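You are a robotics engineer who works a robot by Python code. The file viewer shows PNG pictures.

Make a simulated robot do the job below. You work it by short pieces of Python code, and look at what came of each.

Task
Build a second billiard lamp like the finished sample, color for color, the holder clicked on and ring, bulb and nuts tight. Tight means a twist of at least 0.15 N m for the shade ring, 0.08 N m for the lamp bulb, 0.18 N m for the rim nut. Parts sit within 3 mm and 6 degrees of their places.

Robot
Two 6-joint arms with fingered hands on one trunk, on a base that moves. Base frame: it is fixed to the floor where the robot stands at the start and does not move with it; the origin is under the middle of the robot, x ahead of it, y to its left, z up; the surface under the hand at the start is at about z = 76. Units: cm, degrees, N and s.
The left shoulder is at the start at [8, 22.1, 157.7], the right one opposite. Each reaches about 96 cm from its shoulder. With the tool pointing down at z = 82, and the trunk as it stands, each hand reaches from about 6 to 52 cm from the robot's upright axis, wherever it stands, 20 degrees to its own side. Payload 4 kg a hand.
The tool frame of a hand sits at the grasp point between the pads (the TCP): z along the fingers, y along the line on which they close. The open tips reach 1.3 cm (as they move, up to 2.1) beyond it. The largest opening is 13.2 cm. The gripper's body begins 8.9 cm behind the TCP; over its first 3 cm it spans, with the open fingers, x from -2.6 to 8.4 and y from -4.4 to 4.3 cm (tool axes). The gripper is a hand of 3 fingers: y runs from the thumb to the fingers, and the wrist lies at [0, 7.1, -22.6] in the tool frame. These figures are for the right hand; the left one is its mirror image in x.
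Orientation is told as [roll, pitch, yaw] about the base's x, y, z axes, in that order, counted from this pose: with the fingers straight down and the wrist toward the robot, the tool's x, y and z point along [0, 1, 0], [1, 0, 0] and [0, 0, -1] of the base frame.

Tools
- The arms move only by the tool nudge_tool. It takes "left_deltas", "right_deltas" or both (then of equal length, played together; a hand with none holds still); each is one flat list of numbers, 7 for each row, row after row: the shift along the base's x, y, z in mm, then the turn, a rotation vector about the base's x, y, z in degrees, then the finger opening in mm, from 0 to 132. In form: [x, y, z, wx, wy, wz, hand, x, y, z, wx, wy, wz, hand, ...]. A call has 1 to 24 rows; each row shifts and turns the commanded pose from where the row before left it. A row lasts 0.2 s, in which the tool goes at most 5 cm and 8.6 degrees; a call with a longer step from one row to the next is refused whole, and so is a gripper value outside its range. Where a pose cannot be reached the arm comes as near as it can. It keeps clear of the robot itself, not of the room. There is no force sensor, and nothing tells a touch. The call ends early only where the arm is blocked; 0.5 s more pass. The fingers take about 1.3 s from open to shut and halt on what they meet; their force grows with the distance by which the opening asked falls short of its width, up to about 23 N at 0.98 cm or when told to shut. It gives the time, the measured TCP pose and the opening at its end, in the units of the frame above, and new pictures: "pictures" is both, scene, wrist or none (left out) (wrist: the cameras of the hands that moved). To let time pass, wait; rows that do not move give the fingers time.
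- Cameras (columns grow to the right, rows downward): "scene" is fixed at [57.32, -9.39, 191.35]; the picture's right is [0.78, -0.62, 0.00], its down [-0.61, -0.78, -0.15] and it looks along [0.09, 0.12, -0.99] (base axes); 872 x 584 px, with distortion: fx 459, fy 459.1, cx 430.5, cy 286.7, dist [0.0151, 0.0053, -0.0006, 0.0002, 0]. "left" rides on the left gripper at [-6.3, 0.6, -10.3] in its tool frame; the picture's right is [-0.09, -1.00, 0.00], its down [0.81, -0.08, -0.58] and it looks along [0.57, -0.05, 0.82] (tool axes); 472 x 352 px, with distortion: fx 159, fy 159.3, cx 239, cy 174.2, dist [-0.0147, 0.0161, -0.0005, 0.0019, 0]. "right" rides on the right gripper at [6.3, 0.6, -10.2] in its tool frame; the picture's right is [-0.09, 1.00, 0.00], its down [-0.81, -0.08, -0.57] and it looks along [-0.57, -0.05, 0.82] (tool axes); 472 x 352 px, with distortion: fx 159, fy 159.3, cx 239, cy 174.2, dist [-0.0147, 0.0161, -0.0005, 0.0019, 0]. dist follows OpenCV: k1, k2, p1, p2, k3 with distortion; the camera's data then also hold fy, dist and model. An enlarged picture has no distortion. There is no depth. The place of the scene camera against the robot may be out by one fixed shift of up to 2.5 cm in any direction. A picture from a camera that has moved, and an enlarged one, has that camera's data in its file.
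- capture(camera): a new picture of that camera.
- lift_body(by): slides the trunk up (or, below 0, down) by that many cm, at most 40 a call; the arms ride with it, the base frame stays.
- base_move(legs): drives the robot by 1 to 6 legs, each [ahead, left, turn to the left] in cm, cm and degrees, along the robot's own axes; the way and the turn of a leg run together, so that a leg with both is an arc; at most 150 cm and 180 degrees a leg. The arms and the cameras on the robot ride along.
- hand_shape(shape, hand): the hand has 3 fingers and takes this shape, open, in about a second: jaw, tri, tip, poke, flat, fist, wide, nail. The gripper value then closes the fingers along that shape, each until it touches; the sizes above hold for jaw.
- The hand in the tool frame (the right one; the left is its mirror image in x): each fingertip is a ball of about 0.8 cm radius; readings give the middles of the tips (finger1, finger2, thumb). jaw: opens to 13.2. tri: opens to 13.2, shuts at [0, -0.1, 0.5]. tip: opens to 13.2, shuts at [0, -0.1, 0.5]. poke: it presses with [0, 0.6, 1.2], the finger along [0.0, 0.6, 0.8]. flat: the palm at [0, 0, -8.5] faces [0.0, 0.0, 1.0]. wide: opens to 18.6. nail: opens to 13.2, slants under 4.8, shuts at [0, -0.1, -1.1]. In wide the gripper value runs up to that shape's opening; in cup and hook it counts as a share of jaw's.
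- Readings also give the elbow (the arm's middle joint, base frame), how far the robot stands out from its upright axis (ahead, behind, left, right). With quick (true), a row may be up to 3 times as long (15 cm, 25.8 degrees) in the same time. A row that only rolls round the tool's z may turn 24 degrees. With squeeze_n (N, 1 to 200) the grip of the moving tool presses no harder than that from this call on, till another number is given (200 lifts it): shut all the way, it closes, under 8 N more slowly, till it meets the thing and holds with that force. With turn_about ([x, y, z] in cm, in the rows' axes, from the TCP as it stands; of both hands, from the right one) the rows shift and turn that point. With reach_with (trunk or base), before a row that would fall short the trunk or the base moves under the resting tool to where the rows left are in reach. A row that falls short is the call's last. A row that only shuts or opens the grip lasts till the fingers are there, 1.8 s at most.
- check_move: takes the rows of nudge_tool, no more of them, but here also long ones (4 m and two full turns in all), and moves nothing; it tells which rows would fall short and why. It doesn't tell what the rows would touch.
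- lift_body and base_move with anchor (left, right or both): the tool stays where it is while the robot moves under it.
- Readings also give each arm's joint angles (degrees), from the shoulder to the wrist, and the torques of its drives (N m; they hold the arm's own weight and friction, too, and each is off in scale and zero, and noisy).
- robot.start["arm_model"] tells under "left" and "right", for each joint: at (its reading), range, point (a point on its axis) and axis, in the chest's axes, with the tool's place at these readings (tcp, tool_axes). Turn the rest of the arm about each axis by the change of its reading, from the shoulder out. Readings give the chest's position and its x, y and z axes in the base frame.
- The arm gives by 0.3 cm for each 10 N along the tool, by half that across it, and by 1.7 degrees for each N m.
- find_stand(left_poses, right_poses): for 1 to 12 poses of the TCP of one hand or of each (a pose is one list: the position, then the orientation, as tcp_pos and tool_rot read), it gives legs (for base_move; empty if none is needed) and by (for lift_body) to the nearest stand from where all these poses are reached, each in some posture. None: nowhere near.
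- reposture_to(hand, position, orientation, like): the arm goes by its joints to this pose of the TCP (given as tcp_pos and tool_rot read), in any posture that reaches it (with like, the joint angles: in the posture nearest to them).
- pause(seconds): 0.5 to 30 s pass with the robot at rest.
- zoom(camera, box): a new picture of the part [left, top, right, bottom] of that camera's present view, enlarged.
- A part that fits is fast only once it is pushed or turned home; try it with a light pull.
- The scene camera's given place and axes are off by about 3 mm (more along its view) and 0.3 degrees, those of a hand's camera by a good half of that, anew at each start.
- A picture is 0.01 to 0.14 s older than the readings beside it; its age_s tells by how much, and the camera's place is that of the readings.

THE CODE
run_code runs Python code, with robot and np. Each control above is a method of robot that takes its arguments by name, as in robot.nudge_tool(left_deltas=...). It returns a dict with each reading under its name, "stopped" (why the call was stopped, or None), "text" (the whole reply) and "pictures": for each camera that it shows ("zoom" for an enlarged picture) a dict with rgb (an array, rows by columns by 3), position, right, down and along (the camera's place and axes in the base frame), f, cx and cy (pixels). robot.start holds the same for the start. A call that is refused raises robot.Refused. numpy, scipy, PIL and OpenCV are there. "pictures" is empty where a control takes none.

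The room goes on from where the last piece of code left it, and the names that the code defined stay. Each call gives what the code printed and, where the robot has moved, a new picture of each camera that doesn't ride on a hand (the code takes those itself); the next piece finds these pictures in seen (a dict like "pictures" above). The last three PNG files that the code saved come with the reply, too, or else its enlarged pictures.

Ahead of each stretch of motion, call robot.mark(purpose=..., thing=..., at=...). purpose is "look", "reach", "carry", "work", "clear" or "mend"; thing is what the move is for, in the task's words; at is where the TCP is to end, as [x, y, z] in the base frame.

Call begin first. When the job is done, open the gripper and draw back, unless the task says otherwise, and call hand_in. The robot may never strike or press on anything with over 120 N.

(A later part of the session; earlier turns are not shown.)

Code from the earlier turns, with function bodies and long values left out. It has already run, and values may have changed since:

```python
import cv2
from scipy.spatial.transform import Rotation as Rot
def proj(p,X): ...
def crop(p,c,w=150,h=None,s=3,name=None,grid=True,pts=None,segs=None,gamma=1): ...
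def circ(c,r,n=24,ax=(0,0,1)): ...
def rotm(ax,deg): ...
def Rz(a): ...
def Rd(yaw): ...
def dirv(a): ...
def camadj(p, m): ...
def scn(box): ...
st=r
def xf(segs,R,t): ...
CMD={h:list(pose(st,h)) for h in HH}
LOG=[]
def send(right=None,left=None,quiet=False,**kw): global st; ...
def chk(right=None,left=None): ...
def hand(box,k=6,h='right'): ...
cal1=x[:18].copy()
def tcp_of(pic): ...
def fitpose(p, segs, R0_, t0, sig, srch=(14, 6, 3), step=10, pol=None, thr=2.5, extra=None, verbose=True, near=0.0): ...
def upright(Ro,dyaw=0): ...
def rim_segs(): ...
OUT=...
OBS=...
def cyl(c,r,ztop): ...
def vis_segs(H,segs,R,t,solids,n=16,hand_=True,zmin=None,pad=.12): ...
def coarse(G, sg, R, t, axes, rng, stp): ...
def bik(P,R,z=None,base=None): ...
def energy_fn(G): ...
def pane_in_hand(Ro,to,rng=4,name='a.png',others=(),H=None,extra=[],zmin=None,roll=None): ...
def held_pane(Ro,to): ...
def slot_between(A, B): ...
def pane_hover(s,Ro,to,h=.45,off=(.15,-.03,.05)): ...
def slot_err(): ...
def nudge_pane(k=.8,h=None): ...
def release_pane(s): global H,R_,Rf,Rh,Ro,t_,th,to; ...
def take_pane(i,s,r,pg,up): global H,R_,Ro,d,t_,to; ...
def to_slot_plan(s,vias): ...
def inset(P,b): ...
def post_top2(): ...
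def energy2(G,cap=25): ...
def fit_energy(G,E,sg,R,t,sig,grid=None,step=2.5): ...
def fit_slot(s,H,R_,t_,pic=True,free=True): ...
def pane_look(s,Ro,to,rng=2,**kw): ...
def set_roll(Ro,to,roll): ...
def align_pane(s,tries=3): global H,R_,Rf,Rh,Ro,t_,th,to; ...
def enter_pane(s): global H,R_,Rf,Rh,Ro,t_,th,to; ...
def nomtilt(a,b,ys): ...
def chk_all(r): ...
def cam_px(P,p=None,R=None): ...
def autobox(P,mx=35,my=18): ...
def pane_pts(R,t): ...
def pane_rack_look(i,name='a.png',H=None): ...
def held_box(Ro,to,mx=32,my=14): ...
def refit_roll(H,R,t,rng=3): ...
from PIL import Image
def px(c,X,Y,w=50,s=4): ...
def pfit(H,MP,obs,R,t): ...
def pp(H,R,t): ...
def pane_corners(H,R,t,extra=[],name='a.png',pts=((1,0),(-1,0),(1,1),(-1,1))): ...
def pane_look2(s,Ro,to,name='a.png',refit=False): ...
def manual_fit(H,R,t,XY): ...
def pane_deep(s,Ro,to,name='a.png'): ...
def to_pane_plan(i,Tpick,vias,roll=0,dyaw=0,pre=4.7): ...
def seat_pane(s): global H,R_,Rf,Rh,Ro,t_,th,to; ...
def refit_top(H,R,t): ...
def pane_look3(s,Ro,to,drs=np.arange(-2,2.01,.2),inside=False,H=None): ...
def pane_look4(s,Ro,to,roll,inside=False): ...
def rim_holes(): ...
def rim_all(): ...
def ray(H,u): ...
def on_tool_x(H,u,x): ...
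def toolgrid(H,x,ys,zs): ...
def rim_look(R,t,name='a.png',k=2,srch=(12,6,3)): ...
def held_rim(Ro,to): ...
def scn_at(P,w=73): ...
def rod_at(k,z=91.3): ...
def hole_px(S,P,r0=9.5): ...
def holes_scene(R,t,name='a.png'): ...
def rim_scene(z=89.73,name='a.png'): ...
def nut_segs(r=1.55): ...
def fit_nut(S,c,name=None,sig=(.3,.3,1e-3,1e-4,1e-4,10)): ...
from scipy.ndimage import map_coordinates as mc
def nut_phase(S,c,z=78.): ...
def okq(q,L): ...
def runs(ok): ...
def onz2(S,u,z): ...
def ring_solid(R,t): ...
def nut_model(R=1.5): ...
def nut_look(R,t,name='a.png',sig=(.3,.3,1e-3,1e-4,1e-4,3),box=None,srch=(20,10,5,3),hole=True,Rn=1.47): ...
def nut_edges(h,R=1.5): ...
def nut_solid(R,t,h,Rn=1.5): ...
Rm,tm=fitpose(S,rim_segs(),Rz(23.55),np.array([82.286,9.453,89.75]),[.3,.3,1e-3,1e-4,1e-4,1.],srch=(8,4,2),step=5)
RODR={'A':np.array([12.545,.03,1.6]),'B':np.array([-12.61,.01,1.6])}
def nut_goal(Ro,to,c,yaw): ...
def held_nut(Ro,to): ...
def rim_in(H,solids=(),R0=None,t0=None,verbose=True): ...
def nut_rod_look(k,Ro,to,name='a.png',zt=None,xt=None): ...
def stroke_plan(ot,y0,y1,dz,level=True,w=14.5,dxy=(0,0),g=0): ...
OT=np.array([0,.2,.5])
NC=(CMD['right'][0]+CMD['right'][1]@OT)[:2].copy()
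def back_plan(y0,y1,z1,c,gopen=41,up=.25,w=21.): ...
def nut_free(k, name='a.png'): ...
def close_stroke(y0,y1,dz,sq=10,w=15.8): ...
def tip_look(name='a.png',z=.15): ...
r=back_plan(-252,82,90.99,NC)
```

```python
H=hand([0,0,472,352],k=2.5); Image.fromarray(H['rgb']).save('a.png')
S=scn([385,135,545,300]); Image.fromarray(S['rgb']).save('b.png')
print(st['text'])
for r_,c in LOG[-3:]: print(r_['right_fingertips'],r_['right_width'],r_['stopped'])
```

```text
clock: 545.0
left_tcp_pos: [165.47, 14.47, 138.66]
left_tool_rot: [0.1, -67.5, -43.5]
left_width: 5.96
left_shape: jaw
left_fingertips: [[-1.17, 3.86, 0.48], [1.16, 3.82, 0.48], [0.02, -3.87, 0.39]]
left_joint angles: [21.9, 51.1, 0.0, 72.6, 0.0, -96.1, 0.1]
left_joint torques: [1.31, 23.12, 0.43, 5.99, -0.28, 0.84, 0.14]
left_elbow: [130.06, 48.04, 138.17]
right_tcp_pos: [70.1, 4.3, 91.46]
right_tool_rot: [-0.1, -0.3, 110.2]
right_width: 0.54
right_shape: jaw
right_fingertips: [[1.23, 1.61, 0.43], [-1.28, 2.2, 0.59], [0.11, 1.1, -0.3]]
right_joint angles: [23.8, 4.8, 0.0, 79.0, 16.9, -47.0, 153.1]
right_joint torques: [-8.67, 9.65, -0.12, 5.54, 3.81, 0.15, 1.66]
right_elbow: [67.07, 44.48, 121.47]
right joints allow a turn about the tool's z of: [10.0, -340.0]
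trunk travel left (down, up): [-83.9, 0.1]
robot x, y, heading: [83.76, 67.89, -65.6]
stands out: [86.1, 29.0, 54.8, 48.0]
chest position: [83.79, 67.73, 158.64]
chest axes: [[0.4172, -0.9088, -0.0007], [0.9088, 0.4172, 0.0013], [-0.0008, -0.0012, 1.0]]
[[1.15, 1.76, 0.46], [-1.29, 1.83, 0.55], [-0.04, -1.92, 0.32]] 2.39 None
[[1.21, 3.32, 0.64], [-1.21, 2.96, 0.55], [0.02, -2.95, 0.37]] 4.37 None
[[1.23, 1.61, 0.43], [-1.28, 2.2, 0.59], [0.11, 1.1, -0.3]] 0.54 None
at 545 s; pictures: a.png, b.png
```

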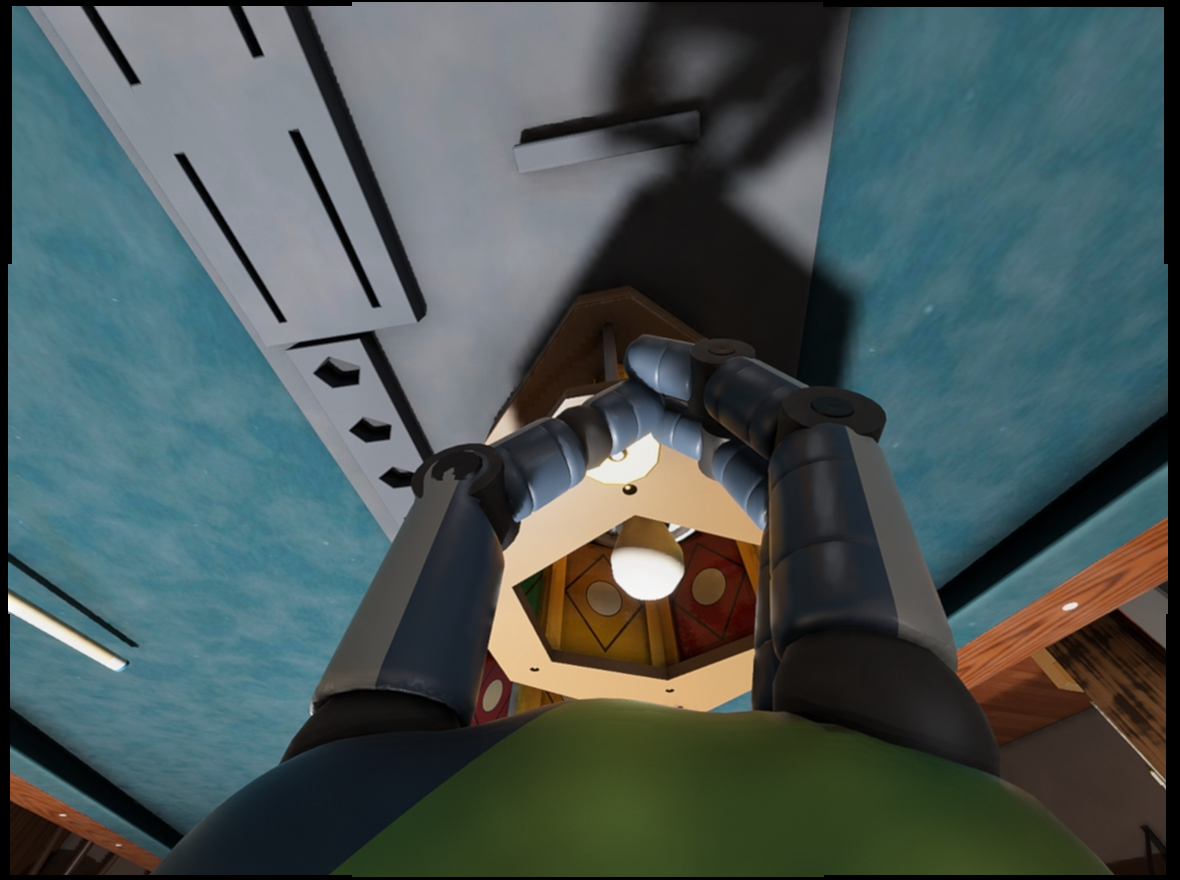

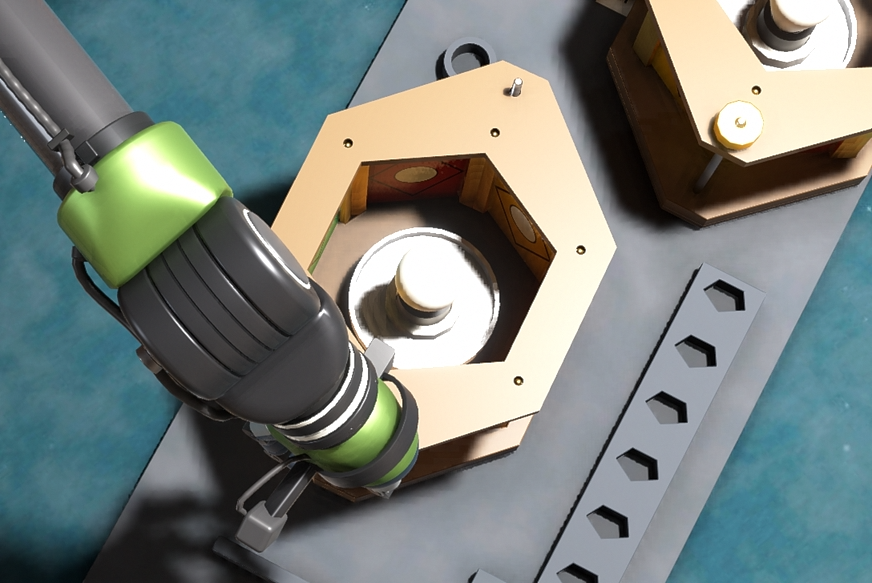

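```python
from scipy.optimize import least_squares
obsS=[(348,143),(495,132),(581,250),(518,381),(327,116),(503,60),(547,80),(616,246),(540,412),(486,153),(361,161),(556,251),(506,362)]
hs=rim_holes(); MPs=[hs[1],hs[0],hs[5],hs[4],OUT[1],OUT[0],OUT[7],OUT[6],OUT[5],np.r_[7.98*dirv(0)[:2],0],np.r_[7.98*dirv(60)[:2],0],np.r_[7.98*dirv(300)[:2],0],np.r_[7.98*dirv(240)[:2],0]]
Rn,tn=pfit(S,np.array(MPs),np.array(obsS,float),Rm,tm); print(tn,Rot.from_matrix(Rn@Rm.T).as_rotvec(degrees=True))
sgr=vis_segs(H,rim_segs(),Rn,tn,[],pad=.6,n=24)
Rh2,th2=fitpose(H,sgr,Rn,tn,[.3,.3,.3,1,1,1],srch=(16,8,4,3),step=5); print(th2,Rot.from_matrix(Rh2@Rm.T).as_rotvec(degrees=True))
p_,Rt=tcp_of(camadj(H,-cal1[12:18])); rod=th2+Rh2@RODR['B']; print('rod B',rod,'in tool',Rt.T@(rod-p_),'tcp',p_)
H2=hand([165,115,325,235],k=6); hh,ww=H2['rgb'].shape[:2]; crop(H2,np.array([ww,hh])/2,ww//2,hh//2,s=1.2,name='a.png',grid=False,gamma=.6,segs=xf(rim_segs(),Rh2,th2)+circ(rod-[0,0,.2],1.47))
```

```text
res [-0.2  0.4 -0.4  0.4 -0.3 -0.1  0.7  0.1  0.4 -0.8 -0.1 -0.4  0.3 -0.4  0.6  1.2  0.  -1.4 -1.2 -0.4  0.1  0.9  1.1  0.6 -1.1 -0.1] sd [0.051 0.029 0.179 0.377 0.351 0.096]
[83.043 10.829 89.875] [ 0.449 -0.205  2.635]
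 fit [ 0.075  0.039 -0.099 -0.638  0.657 -0.401] sd [0.107 0.039 0.074 0.193 0.211 0.294] n 68 med 0.19 inl 1.00
[83.094 10.897 89.777] [-0.405  0.126  2.233]
rod B [71.73   5.449 91.439] in tool [-1.988  0.521  0.121] tcp [70.046  4.271 91.557]
at 545 s; pictures: a.png
```

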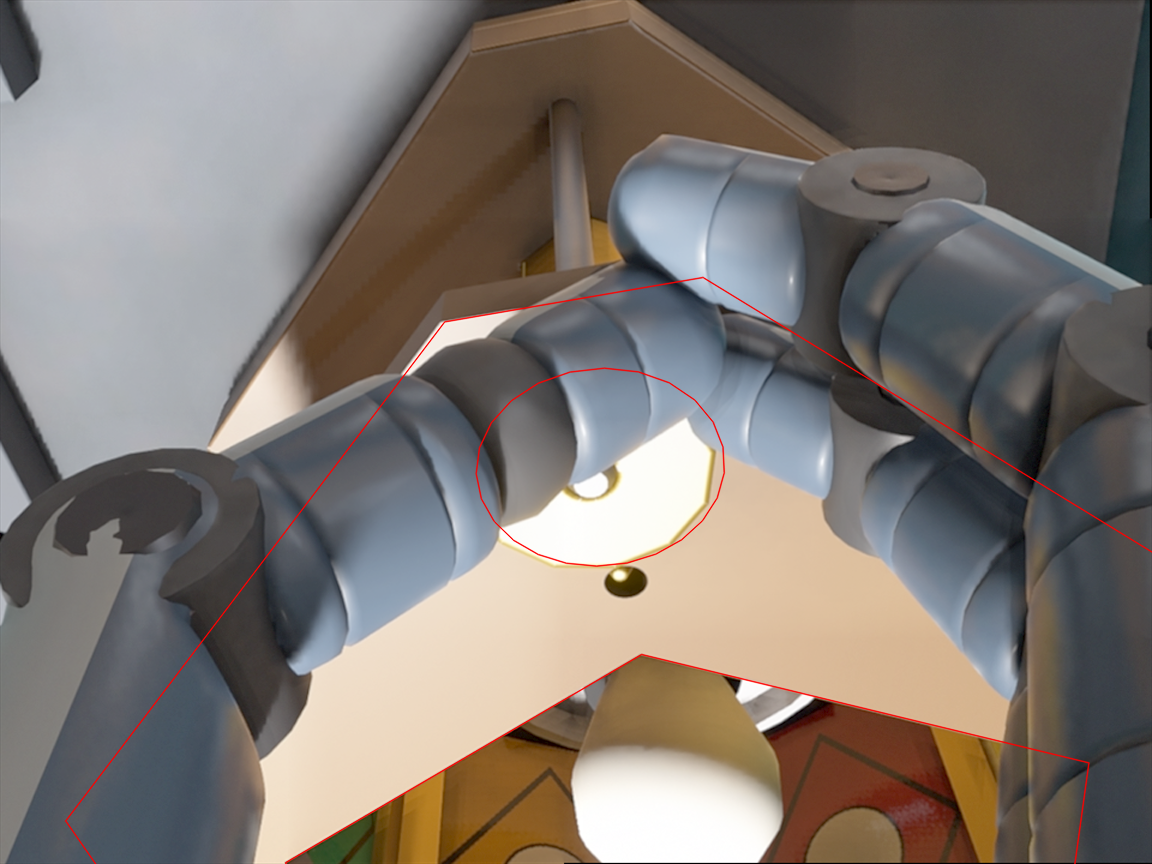

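```python
robot.mark(purpose='mend',thing='rim nut',at=[69.8,4.3,93.2])
send([[-6,1,3,0,0,0,0],[-4.5,.5,5,0,0,0,0],[0,0,8,0,0,0,22],[0,0,4,0,0,0,42]]); print(st['right_fingertips'])
S=scn([385,135,545,300]); 
sgS=[s for s in rim_segs() if ((s[0]+s[1])/2)[0]>-1]
Rm2,tm2=fitpose(S,sgS,upright(Rn),np.r_[tn[:2],89.75],[.3,.3,1e-3,1e-4,1e-4,1.],srch=(12,6,3),step=4); print(tm2,Rot.from_matrix(Rm2@Rm.T).as_rotvec(degrees=True))
H=hand([60,20,430,290],k=3); Rr,tr,sgr=rim_in(H,[],Rm2,tm2+[0,0,.05]); print(tr,Rot.from_matrix(Rr@Rm.T).as_rotvec(degrees=True)); rod=tr+Rr@RODR['B']; print(rod)
hh,ww=H['rgb'].shape[:2]; crop(H,np.array([ww,hh])/2,ww//2,hh//2,s=1.1,name='a.png',grid=False,gamma=.9,segs=xf(sgr,Rr,tr)+circ(rod,.2))
```

```text
t 546.3 right [69.76  4.29 93.14] [-0.3, 0.0, 109.9] w 4.11 | dev [0.044 0.298 0.25 ] [ 0.102 -0.282 -0.1  ] | trunk 158.59 q [ 24.8   3.8  83.3  16.9 -50.  153.5] tq [-1.59 10.6   8.19  0.39  0.34  0.13]
[[1.24, 2.74, 0.52], [-1.28, 2.86, 0.5], [-0.05, -2.88, 0.33]]
 fit [ 0.09   0.061  0.     0.    -0.    -0.218] sd [0.009 0.007 0.001 0.    0.    0.124] n 197 med 0.24 inl 0.98
[83.097 10.923 89.75 ] [-0.     0.     2.417]
 fit [-0.039  0.017  0.034  0.026  0.145 -0.031] sd [0.029 0.017 0.026 0.075 0.097 0.118] n 160 med 0.39 inl 0.99
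[83.091 10.886 89.744] [-0.037  0.143  2.494]
[71.753  5.376 91.376]
at 546 s; pictures: scene, a.png
```

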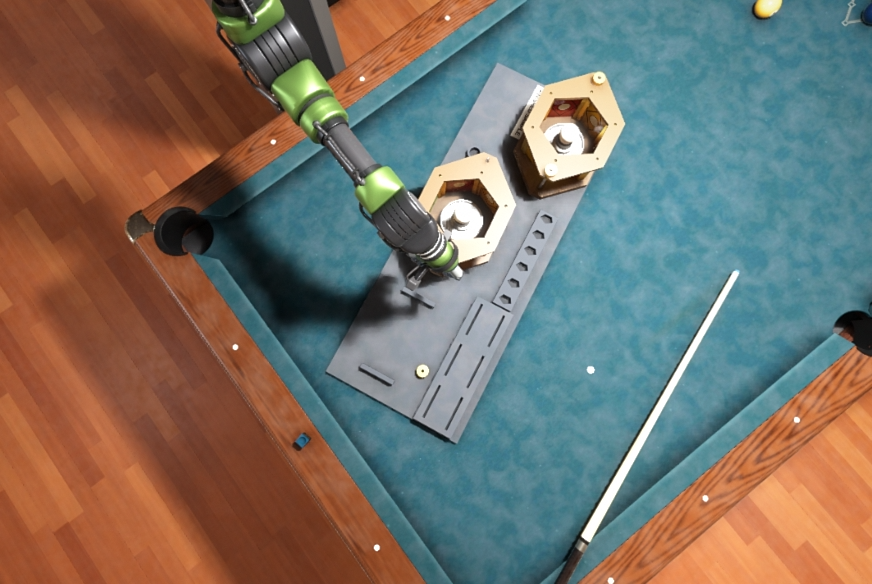

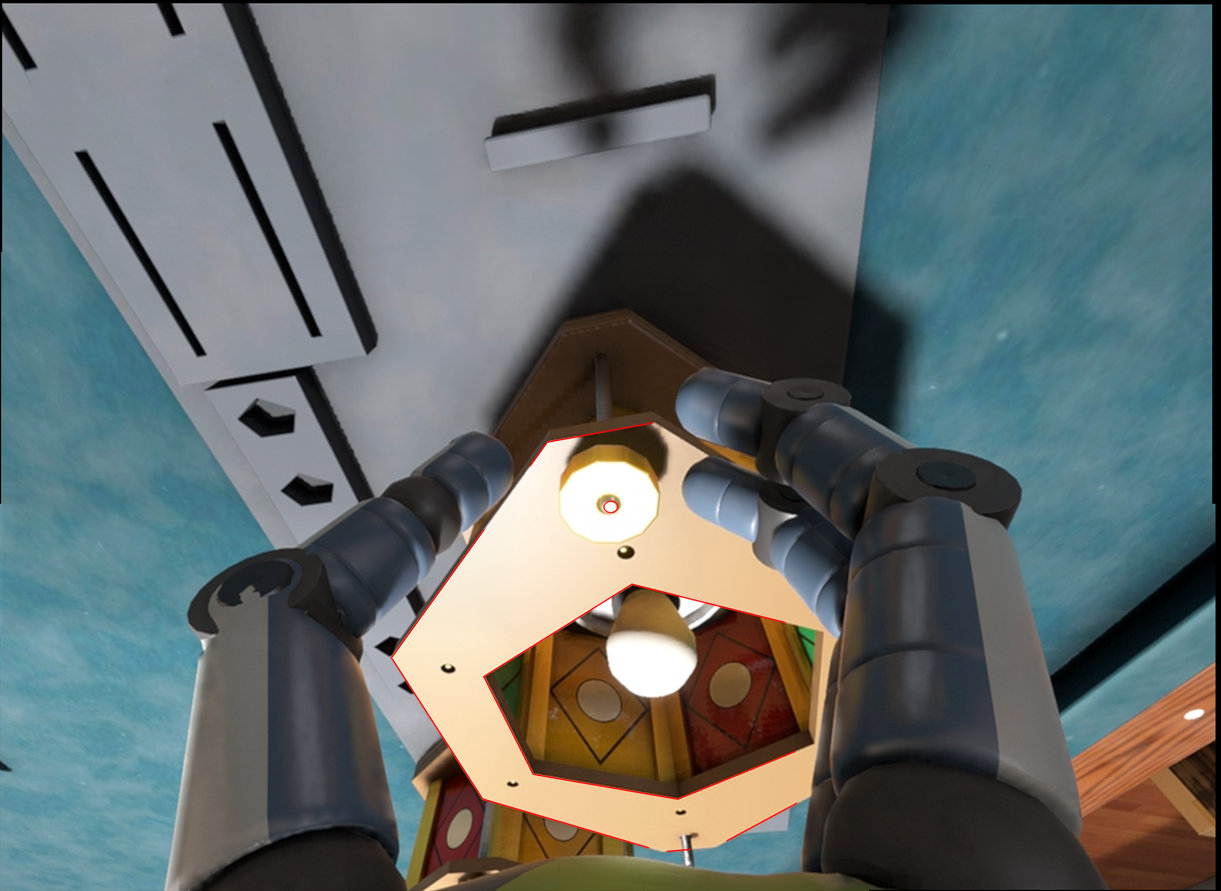

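```python
Rm0,tm0=Rm,tm; Rm,tm=Rm2,tm2
ROD={k:tm+Rm@RODR[k] for k in 'AB'}; print(ROD)
OBS['rim']=ring_solid(Rm,tm); OBS['rodA']=cyl(ROD['A'],.31,91.38); OBS['rodB']=cyl(ROD['B'],.31,91.38)
def prot_look(k,name='a.png'):
    rod=ROD[k]; Hn=hand(autobox(rod[None],45,40),k=6); t=rod-[0,0,.2]
    t=coarse(Hn,nut_model(1.45),Rz(0),t,[np.array([1.,0,0]),np.array([0,1.,0])],(.4,.4),.04)
    rad,c,ph,amp=nut_phase(Hn,t,t[2]); t=np.r_[c,t[2]]; R=Rz(ph)
    sg=vis_segs(Hn,nut_model(1.46),R,t,[],n=4,pad=.1); R,t=fitpose(Hn,sg,R,t,(.3,.3,1e-3,1e-4,1e-4,8),srch=(8,5,3),step=3,verbose=False)
    u=proj(Hn,t[None])[0]; p2,R2=tcp_of(camadj(Hn,-cal1[12:18])); Ro=R2.T@R
    print('nut',t,'in tool',R2.T@(t-p2),'phase in tool %.1f'%(np.degrees(np.arctan2(Ro[1,0],Ro[0,0]))%30),'world %.1f'%(np.degrees(np.arctan2(R[1,0],R[0,0]))%30))
    b=crop(Hn,u-[0,15],170,150,s=2,grid=False,gamma=1.3,segs=xf(nut_model(1.47),R,t)); cc=crop(Hn,u,50,50,s=6,grid=False,gamma=1.5,segs=circ(t,.38)+circ(t,.2)+circ(t+[0,0,.29],.2))
    Image.fromarray(np.hstack([b,cc])).save(name); return Hn,R,t
Hn,R_,t_=prot_look('B')
```

```text
{'A': array([94.371, 16.426, 91.35 ]), 'B': array([71.748,  5.428, 91.35 ])}
nut [71.825  5.347 91.15 ] in tool [-2.382  0.203  2.134] phase in tool 21.3 world 28.7
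at 546 s; pictures: a.png
```

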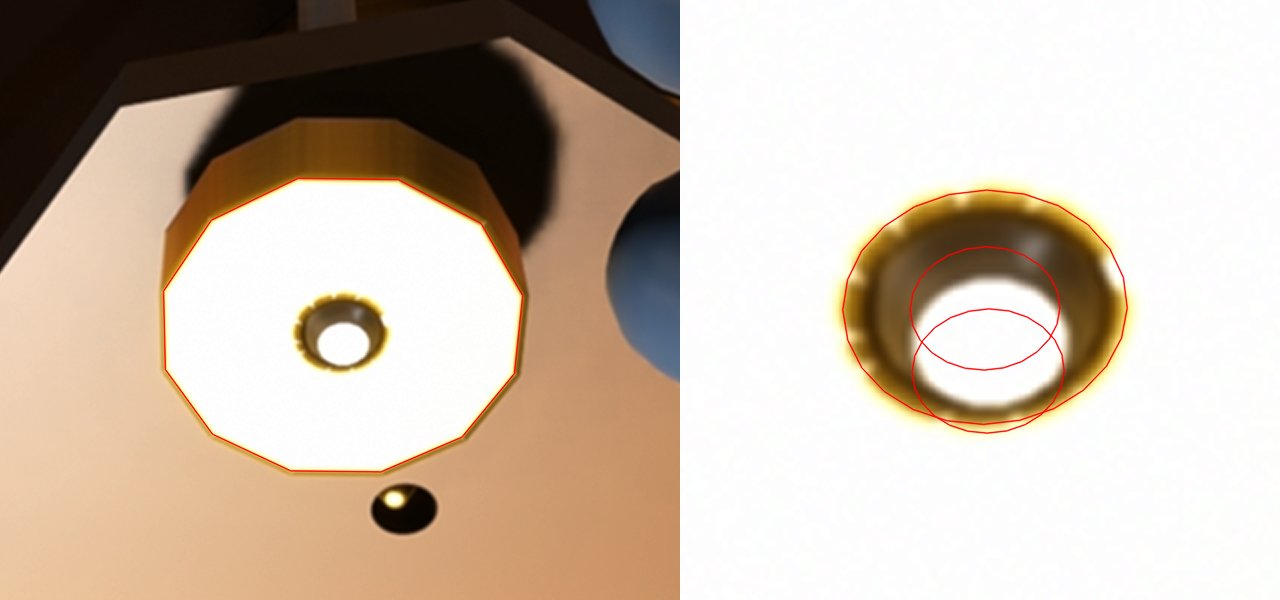

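```python
PIT=-2.
def Rn_(y): return Rd(y)@rotm((1,0,0),PIT)
def back_plan2(y0,y1,zt,z1,c,gopen=42,w=21.,first=True):
    p0,R0_=CMD['right']; tot=y1-y0; e0=Rot.from_matrix(R0_@Rn_(y0).T).as_rotvec(); c0=(p0+R0_@OT)[:2]
    m=int(np.ceil((tot-15)/w)); ys=np.r_[0,7+(tot-15)*np.arange(m+1)/m,tot-2,tot,tot]; n=len(ys)
    zs=np.r_[p0[2],p0[2]+np.clip(zt-p0[2],-.16*np.arange(1,m+2),.16*np.arange(1,m+2)),z1+.55*(zt-z1),z1+.15*(zt-z1),z1]
    if first: ys=np.r_[0,ys]; zs=np.r_[p0[2],p0[2]+.08,zs[1:]]
    P=[];Rs=[]
    for yy,zz in zip(ys,zs):
        t=min(1,yy/(tot-8)); R=Rot.from_rotvec(e0*(1-t)).as_matrix()@Rn_(y0+yy); Rs.append(R); P.append(np.r_[c0+(c[:2]-c0)*t-(R@OT)[:2],zz])
    q,L=bik(np.array(P),np.array(Rs)); print('q6 min %.1f L %.1f q7 %.0f %.0f'%(q[:,4].min(),L.max(),q[:,5].min(),q[:,5].max()))
    Rk=Rot.from_matrix(np.array(Rs)); r=np.c_[np.diff(np.array(P),axis=0)*10,(Rk[1:]*Rk[:-1].inv()).as_rotvec(degrees=True),np.full(len(P)-1,gopen)]; chk(r); return r
OT=np.array([0,.19,.4])
NC=ROD['B'][:2]-[.045,.36]; print(NC,ROD['B'][:2]-[70.75,4.43]+[70.697,4.03])
r=back_plan2(-250,76,CMD['right'][0][2]-.1,91.2,NC,first=False); print(np.round(r,1))
```

```text
[71.703  5.068] [71.695  5.028]
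q6 min -115.5 L 67.4 q7 -150 154
right hand would fall short: row 9 (row 9: joint 5 at its end (1 is at the shoulder); short by 0.3 cm and 21.0 degrees; another posture of the arm reaches the last pose; with reach_with the robot looks for a place from which the rows are in reach)
[[ 0.7  0.3 -1.  -0.   0.2  7.  42. ]
 [ 1.9  1.   0.  -0.1  0.7 20.7 42. ]
 [ 1.7  1.2  0.  -0.1  0.6 20.7 42. ]
 [ 1.5  1.3  0.  -0.1  0.6 20.7 42. ]
 [ 1.2  1.3  0.  -0.1  0.6 20.7 42. ]
 [ 1.   1.2  0.  -0.   0.5 20.7 42. ]
 [ 0.8  1.   0.  -0.   0.5 20.7 42. ]
 [ 0.6  0.8  0.  -0.   0.4 20.7 42. ]
 [ 0.6  0.5  0.   0.   0.4 20.7 42. ]
 [ 0.7  0.3  0.   0.   0.3 20.7 42. ]
 [ 0.8  0.1  0.   0.   0.3 20.7 42. ]
 [ 1.  -0.1  0.   0.   0.2 20.7 42. ]
 [ 1.3 -0.2  0.   0.1  0.2 20.7 42. ]
 [ 1.5 -0.1  0.   0.1  0.2 20.7 42. ]
 [ 1.8 -0.   0.   0.1  0.1 20.7 42. ]
 [ 2.   0.2  0.   0.1  0.1 20.7 42. ]
 [ 0.2 -0.1 -7.2  0.  -0.   6.  42. ]
 [ 0.1 -0.  -6.4 -0.   0.   2.  42. ]
 [ 0.   0.  -2.4  0.   0.   0.  42. ]]
at 546 s; pictures: scene
```

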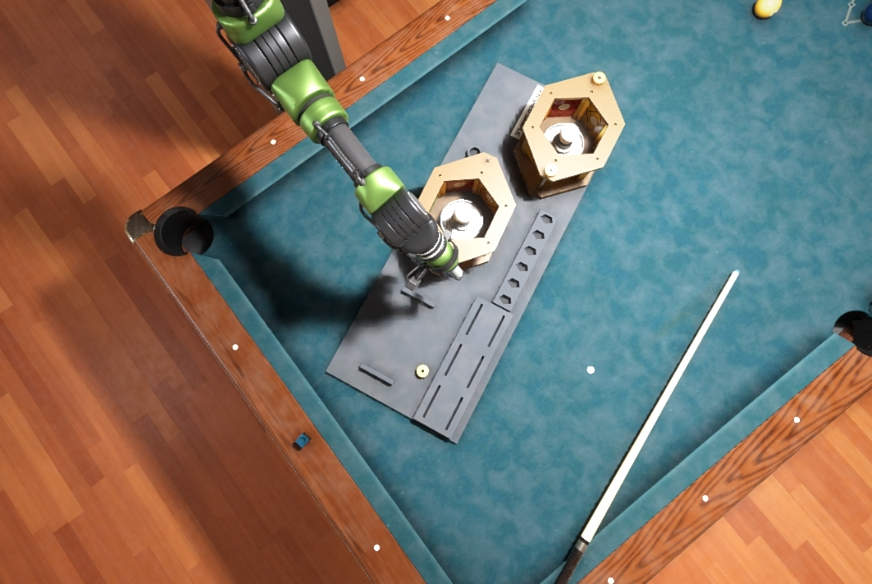

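```python
def rows_from(keys,g):
    # keys: list of (yaw, cx, cy, z); starts from CMD
    P=[CMD['right'][0]]; Rs=[CMD['right'][1]]
    for y,cx,cy,z in keys: R=Rn_(y); Rs.append(R); P.append(np.r_[np.array([cx,cy])-(R@OT)[:2],z])
    q,L=bik(np.array(P),np.array(Rs)); print('q6 min %.1f L %.1f q7 %.0f %.0f'%(q[:,4].min(),L.max(),q[:,5].min(),q[:,5].max()))
    Rk=Rot.from_matrix(np.array(Rs)); r=np.c_[np.diff(np.array(P),axis=0)*10,(Rk[1:]*Rk[:-1].inv()).as_rotvec(degrees=True),np.broadcast_to(g,len(P)-1)]; chk(r); return r
c0=(CMD['right'][0]+CMD['right'][1]@OT)[:2]; z0=CMD['right'][0][2]; NC=np.array([71.70,5.05])
keys=[(-245,*(c0+(NC-c0)*.4),z0),(-237,*(c0+(NC-c0)*.88),z0-.3),(-229,*NC,91.9)]
keys+=[(y,*NC,z) for y,z in zip(np.linspace(-229,68,15)[1:],np.r_[91.75,np.full(11,91.7),91.65,91.55])]+[(74,*NC,91.32),(76,*NC,91.2)]
r=rows_from(keys,42); print(np.round(r[[0,1,2,3,4,-3,-2,-1]],1))
send(r)
Hn,R_,t_=prot_look('B'); print(st['right_fingertips'])
def tcp_over_rim(k):
    H=hand([60,20,430,290],k=3); p_,Rt=tcp_of(camadj(H,-cal1[12:18])); Rr,tr,sgr=rim_in(H,[nut_solid(Rz(0),ROD[k]-[0,0,.2],.9)],Rm,tm+[0,0,.03],verbose=False); rod=tr+Rr@RODR[k]
    print('TCP above rim %.2f'%(p_[2]-rod[2]+1.6),'rod axis in tool',Rt.T@(np.r_[rod[:2],p_[2]-.4]-p_),'rim',tr,Rot.from_matrix(Rr@Rm.T).as_rotvec(degrees=True)); return H
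H=tcp_over_rim('B')
```

```text
q6 min -113.9 L 68.2 q7 -150 154
every row is in reach
[[ 8.4  3.5  0.   1.8  0.8  5.  42. ]
 [10.1  4.4 -3.  -0.   0.   8.  42. ]
 [ 2.7  1.2 -6.9  0.   0.   8.  42. ]
 [ 0.5  0.6 -1.5 -0.  -0.  21.2 42. ]
 [ 0.2  0.7 -0.5  0.   0.  21.2 42. ]
 [ 0.6 -0.4 -1.  -0.   0.  21.2 42. ]
 [ 0.2 -0.1 -2.3  0.  -0.   6.  42. ]
 [ 0.1 -0.  -1.2 -0.   0.   2.  42. ]]
t 550.6 right [71.7   4.94 91.55] [0.0, -1.8, 75.8] w 4.18 | dev [0.049 0.088 0.35 ] [-0.194  0.049 -0.2  ] | trunk 158.59 q [  16.3    4.3   80.3  -18.   -49.8 -150.1] tq [-0.94 10.23  8.28  0.22  0.45  0.01]
nut [71.878  5.248 91.151] in tool [-0.191  0.238  0.545] phase in tool 17.3 world 28.6
[[1.24, 2.74, 0.52], [-1.28, 2.86, 0.5], [-0.02, -2.98, 0.42]]
TCP above rim 1.84 rod axis in tool [-0.052  0.291  0.409] rim [83.097 10.833 89.825] [-0.029  0.087  0.045]
at 551 s; pictures: scene, a.png
```

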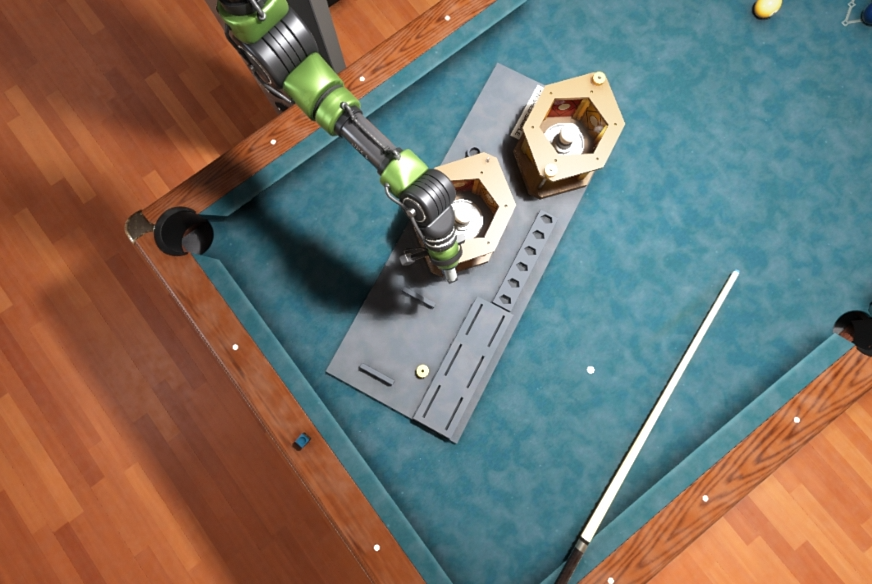

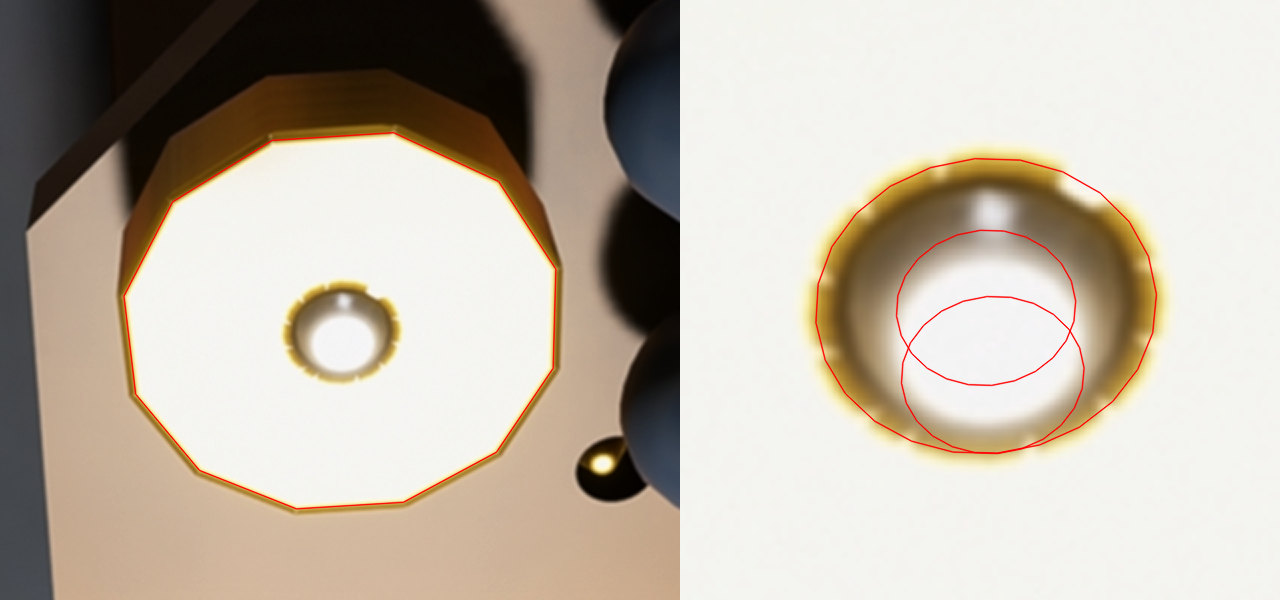

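```python
robot.mark(purpose='work',thing='rim nut',at=[float(x) for x in ROD['B']])
def stroke_keys(y0,y1,c,z0,z1,w=15.):
    m=int(np.ceil((y0-y1-w*1.0)/w)); s=np.r_[.55,np.ones(m),.45]; s=np.cumsum(s)/s.sum()
    return [(y0+(y1-y0)*t,*c,z0+(z1-z0)*t) for t in s]
NC=NC+[.035,.045]; keys=[(76,*NC,91.09),(76,*NC,91.09)]+stroke_keys(76,-100,NC,91.09,91.05)
r=rows_from(keys,0); r[0,6]=36; r[1,:6]=0; send(r,squeeze_n=10); print(st['right_fingertips'])
Hn,R_,t_=tip_look(z=.3); H=tcp_over_rim('B')
```

```text
q6 min -112.4 L 68.6 q7 -150 14
every row is in reach
t 555.0 right [72.03  5.62 91.47] [-0.6, -2.0, -100.2] w 2.2 | dev [0.26  0.324 0.42 ] [ 0.105  0.59  -0.221] | trunk 158.55 q [  20.7   25.3   50.8    9.  -112.9   15. ] tq [ 2.89 15.2   5.86 -1.34 -1.36  0.98]
[[1.18, 1.78, 0.47], [-1.25, 2.02, 0.58], [0.01, -1.8, 0.31]]
nut in tool [-0.119  0.23   0.302] phase in tool 8.7 world 11.3
TCP above rim 1.71 rod axis in tool [-0.15   0.171  0.408] rim [83.046 10.89  89.816] [ 0.039  0.046 -0.051]
at 555 s; pictures: scene, a.png
```

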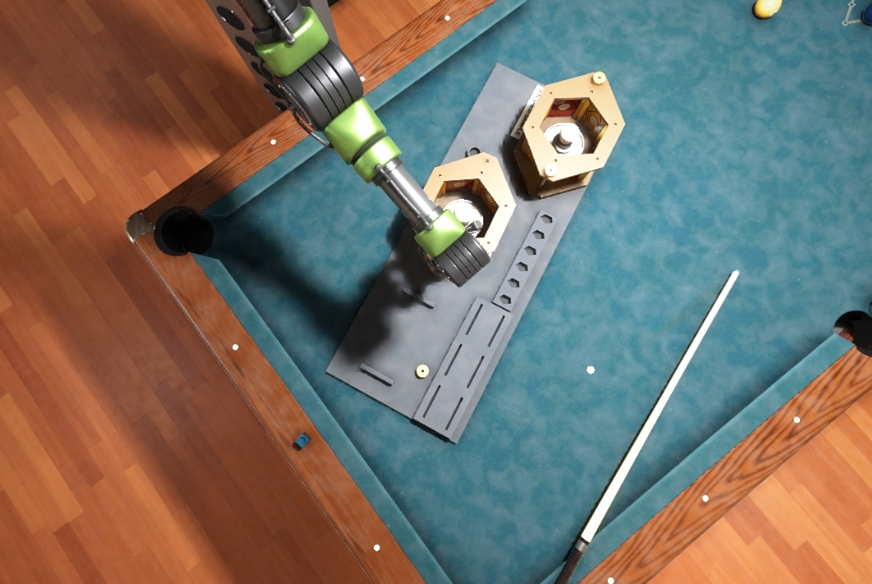

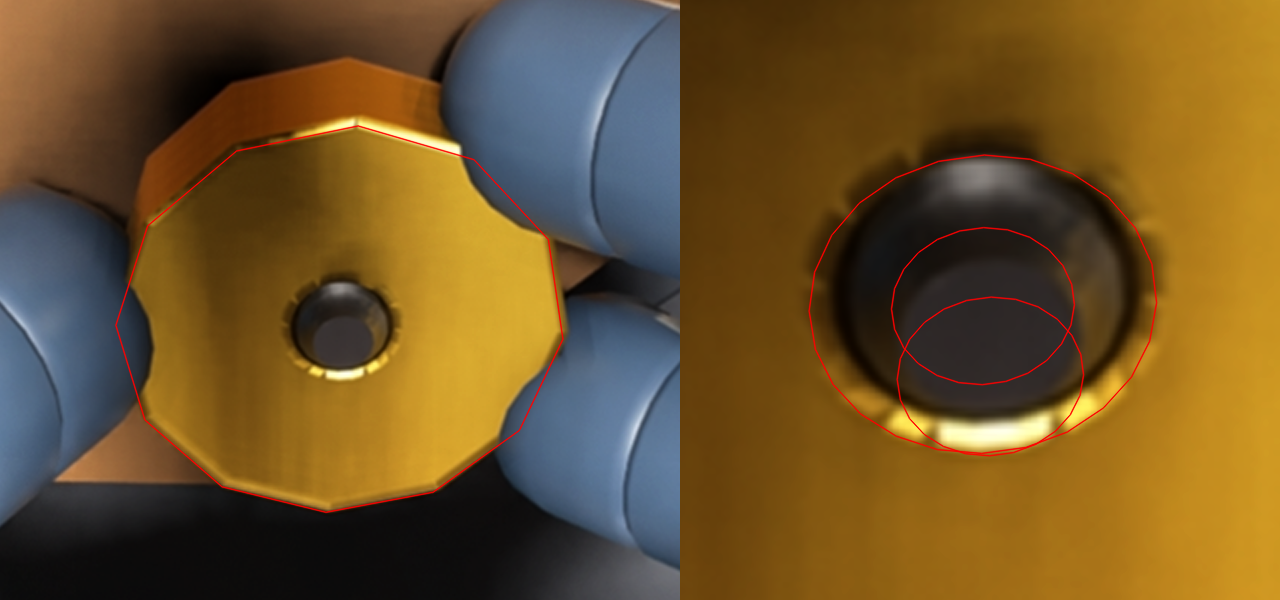

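```python
OT=np.array([-.12,.2,.4]); NC=np.array([71.75,5.12])
keys=stroke_keys(-100,-250,NC,91.14,91.10)
r=rows_from(keys,0); print(np.round(r[:3],2)); send(r); print(st['right_fingertips'])
Hn,R_,t_=tip_look(z=.3); H=tcp_over_rim('B')
```

```text
q6 min -111.8 L 68.5 q7 14 158
every row is in reach
[[  1.61  -0.1    0.88   0.     0.    -8.25   0.  ]
 [  0.37  -0.52  -0.04  -0.     0.   -15.     0.  ]
 [  0.22  -0.6   -0.04   0.     0.   -15.     0.  ]]
t 557.8 right [71.78  5.13 91.54] [-0.2, -2.0, 109.9] w 2.15 | dev [0.07  0.252 0.44 ] [ 0.068 -0.188 -0.107] | trunk 158.7 q [ 21.6   4.   80.5  14.  -48.4 157.4] tq [-0.36 12.12  8.75  0.01  0.73 -0.11]
[[1.18, 1.61, 0.57], [-1.16, 1.85, 0.48], [0.03, -2.05, 0.37]]
nut in tool [-0.026  0.044  0.295] phase in tool 28.1 world 21.8
TCP above rim 1.80 rod axis in tool [-0.099  0.15   0.406] rim [83.124 10.874 89.711] [-0.146 -0.132 -0.26 ]
at 558 s; pictures: scene, a.png
```

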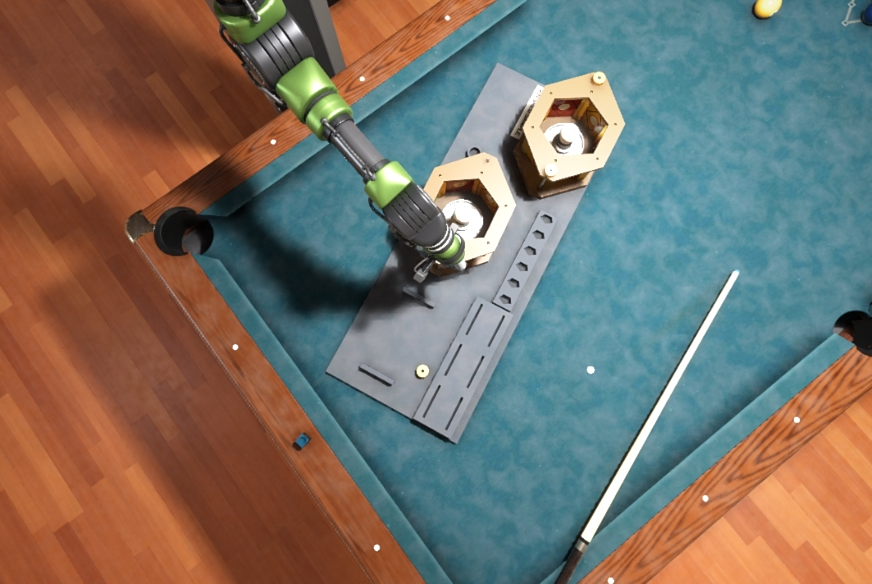

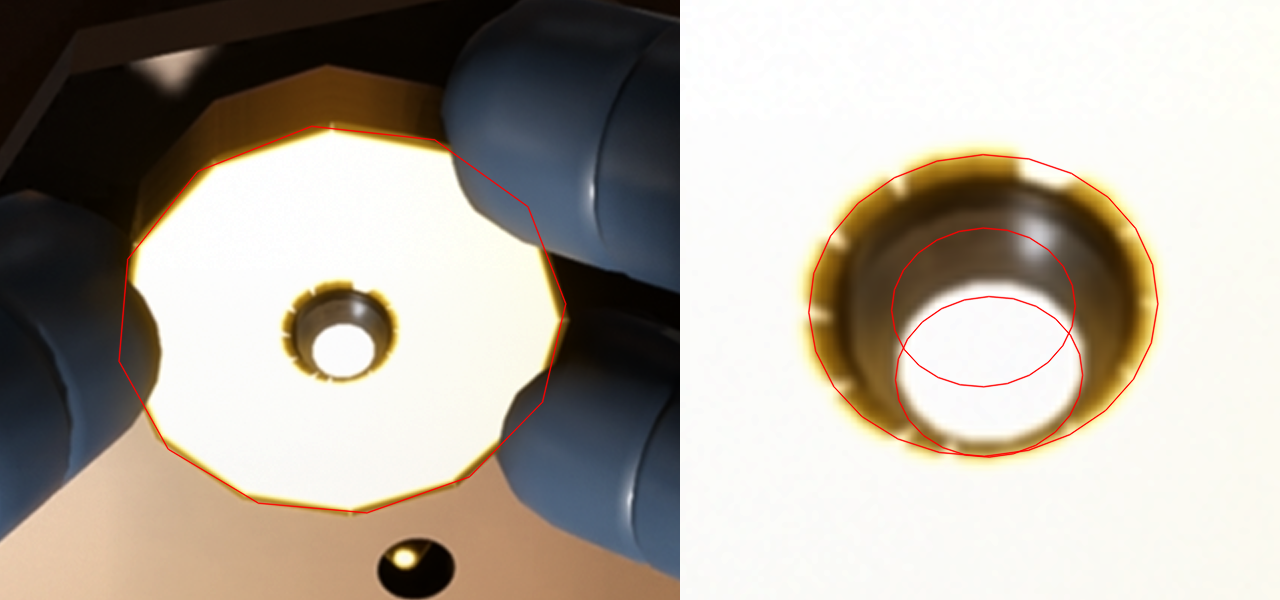

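```python
def back_keys(y0,y1,c,z0,zt,z1,w=21.):
    tot=y1-y0; m=int(np.ceil((tot-15)/w)); ys=y0+np.r_[0,7+(tot-15)*np.arange(m+1)/m,tot-2,tot]
    zs=np.r_[z0+.1,z0+.3*(zt-z0)+.2,np.full(m,zt),z1+.4*(zt-z1),z1]; zs[1]=min(zs[1],zt); zs[2]=min(zt,zs[1]+.15)
    return [(y,*c,z) for y,z in zip(ys,zs)]
OT=np.array([-.04,.19,.4]); NC=np.array([71.73,5.11])
r=rows_from(back_keys(-250,-20,NC,91.1,91.5,91.04),42); send(r)
Hn,R_,t_=prot_look('B'); H=tcp_over_rim('B')
```

```text
q6 min -113.3 L 68.4 q7 -57 158
every row is in reach
t 561.2 right [71.47  5.44 91.43] [0.1, -1.8, -19.9] w 4.25 | dev [-0.082  0.223  0.39 ] [0.162 0.154 0.103] | trunk 158.63 q [  12.8   19.2   60.1  -32.1 -100.1  -57.9] tq [-1.69 15.06  6.69 -0.08 -0.3   0.12]
nut [71.764  5.342 91.15 ] in tool [-0.022  0.306  0.409] phase in tool 24.8 world 15.4
TCP above rim 1.71 rod axis in tool [0.024 0.249 0.408] rim [83.076 10.899 89.84 ] [ 0.01  -0.017 -0.008]
at 561 s; pictures: scene, a.png
```

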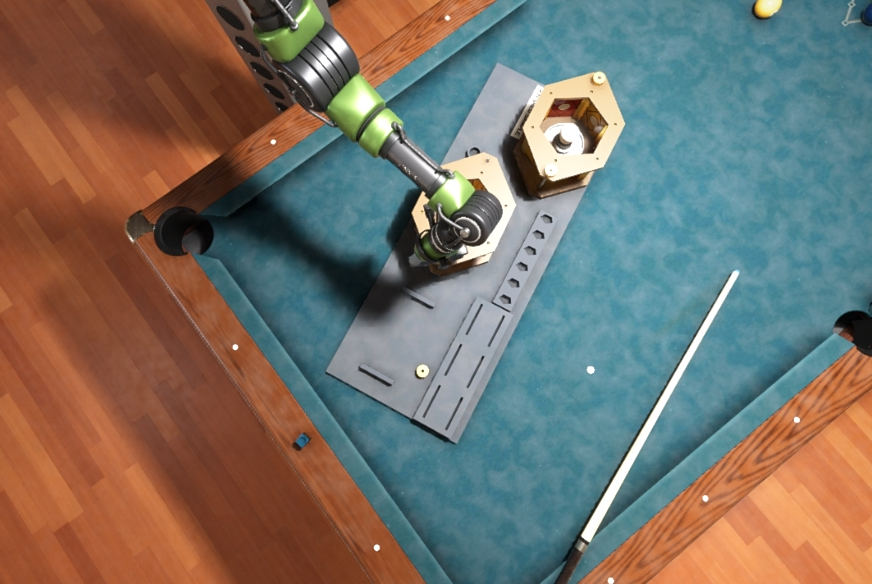

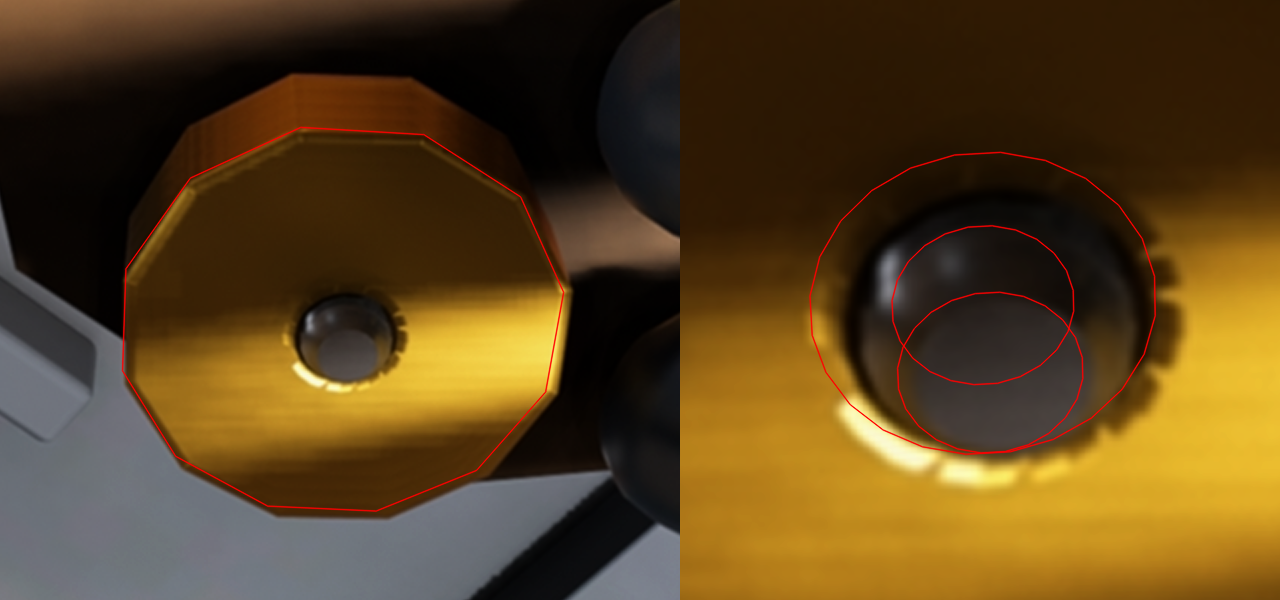

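```python
NC=NC+[.04,-.01]
keys=[(-20,*NC,91.04)]+stroke_keys(-20,-205,NC,91.05,91.05)
r=rows_from(keys,0); r[1,:3]+=r[0,:3]; r[0,:6]=0; send(r); print(st['right_fingertips'])
def tip_look(name='a.png',z=.3):
    Hn=hand([185,115,300,215],k=6); p2,R2=tcp_of(camadj(Hn,-cal1[12:18])); t=p2+R2@[0,.2,z]; E=energy_fn(Hn); best=None
    g=Hn['rgb'].astype(float); G=np.sqrt(sum(cv2.Sobel(cv2.GaussianBlur(g[:,:,k],(0,0),1.2),cv2.CV_64F,dx,1-dx)**2 for k in range(3) for dx in(0,1))); G=np.sqrt(G)
    for ph in np.arange(0,30,3.):
        R=Rz(ph); sg=vis_segs(Hn,nut_model(1.46),R,t,[],n=4,pad=.1)
        R,t2=fitpose(Hn,sg,R,t,(.3,.3,1e-3,1e-4,1e-4,10),srch=(16,8,5,3),step=3,verbose=False)
        P=np.array([t2+R@(a+(b-a)*s) for a,b in sg for s in np.linspace(0,1,8)]); u=proj(Hn,P); sc=mc(G,[u[:,1],u[:,0]],order=1).mean()
        if best is None or sc>best[0]: best=(sc,R,t2)
    _,R,t=best; u=proj(Hn,t[None])[0]
    Ro=R2.T@R; print('nut in tool',R2.T@(t-p2),'phase in tool %.1f'%(np.degrees(np.arctan2(Ro[1,0],Ro[0,0]))%30),'world %.1f'%(np.degrees(np.arctan2(R[1,0],R[0,0]))%30))
    b=crop(Hn,u-[0,15],170,150,s=2,grid=False,gamma=1.1,segs=xf(nut_model(1.47),R,t)); cc=crop(Hn,u,50,50,s=6,grid=False,gamma=1.3,segs=circ(t,.38)+circ(t,.2)+circ(t+[0,0,.29],.2))
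    Image.fromarray(np.hstack([b,cc])).save(name); return Hn,R,t
Hn,R_,t_=tip_look(); H=tcp_over_rim('B')
```

```text
q6 min -112.4 L 68.7 q7 -57 104
every row is in reach
t 565.7 right [71.92  5.02 91.43] [-0.5, -2.0, 155.0] w 2.19 | dev [-0.018  0.042  0.38 ] [ 0.453 -0.211 -0.017] | trunk 158.54 q [ 26.2   9.4  73.8  37.1 -70.5 104.9] tq [-1.52 10.48  7.5   0.65 -0.64  0.4 ]
[[1.22, 1.82, 0.53], [-1.15, 1.98, 0.52], [0.01, -1.82, 0.35]]
nut in tool [0.041 0.203 0.3  ] phase in tool 17.2 world 17.9
TCP above rim 1.72 rod axis in tool [-0.085  0.258  0.41 ] rim [83.076 10.82  89.774] [-0.009 -0.004 -0.036]
at 566 s; pictures: scene, a.png
```

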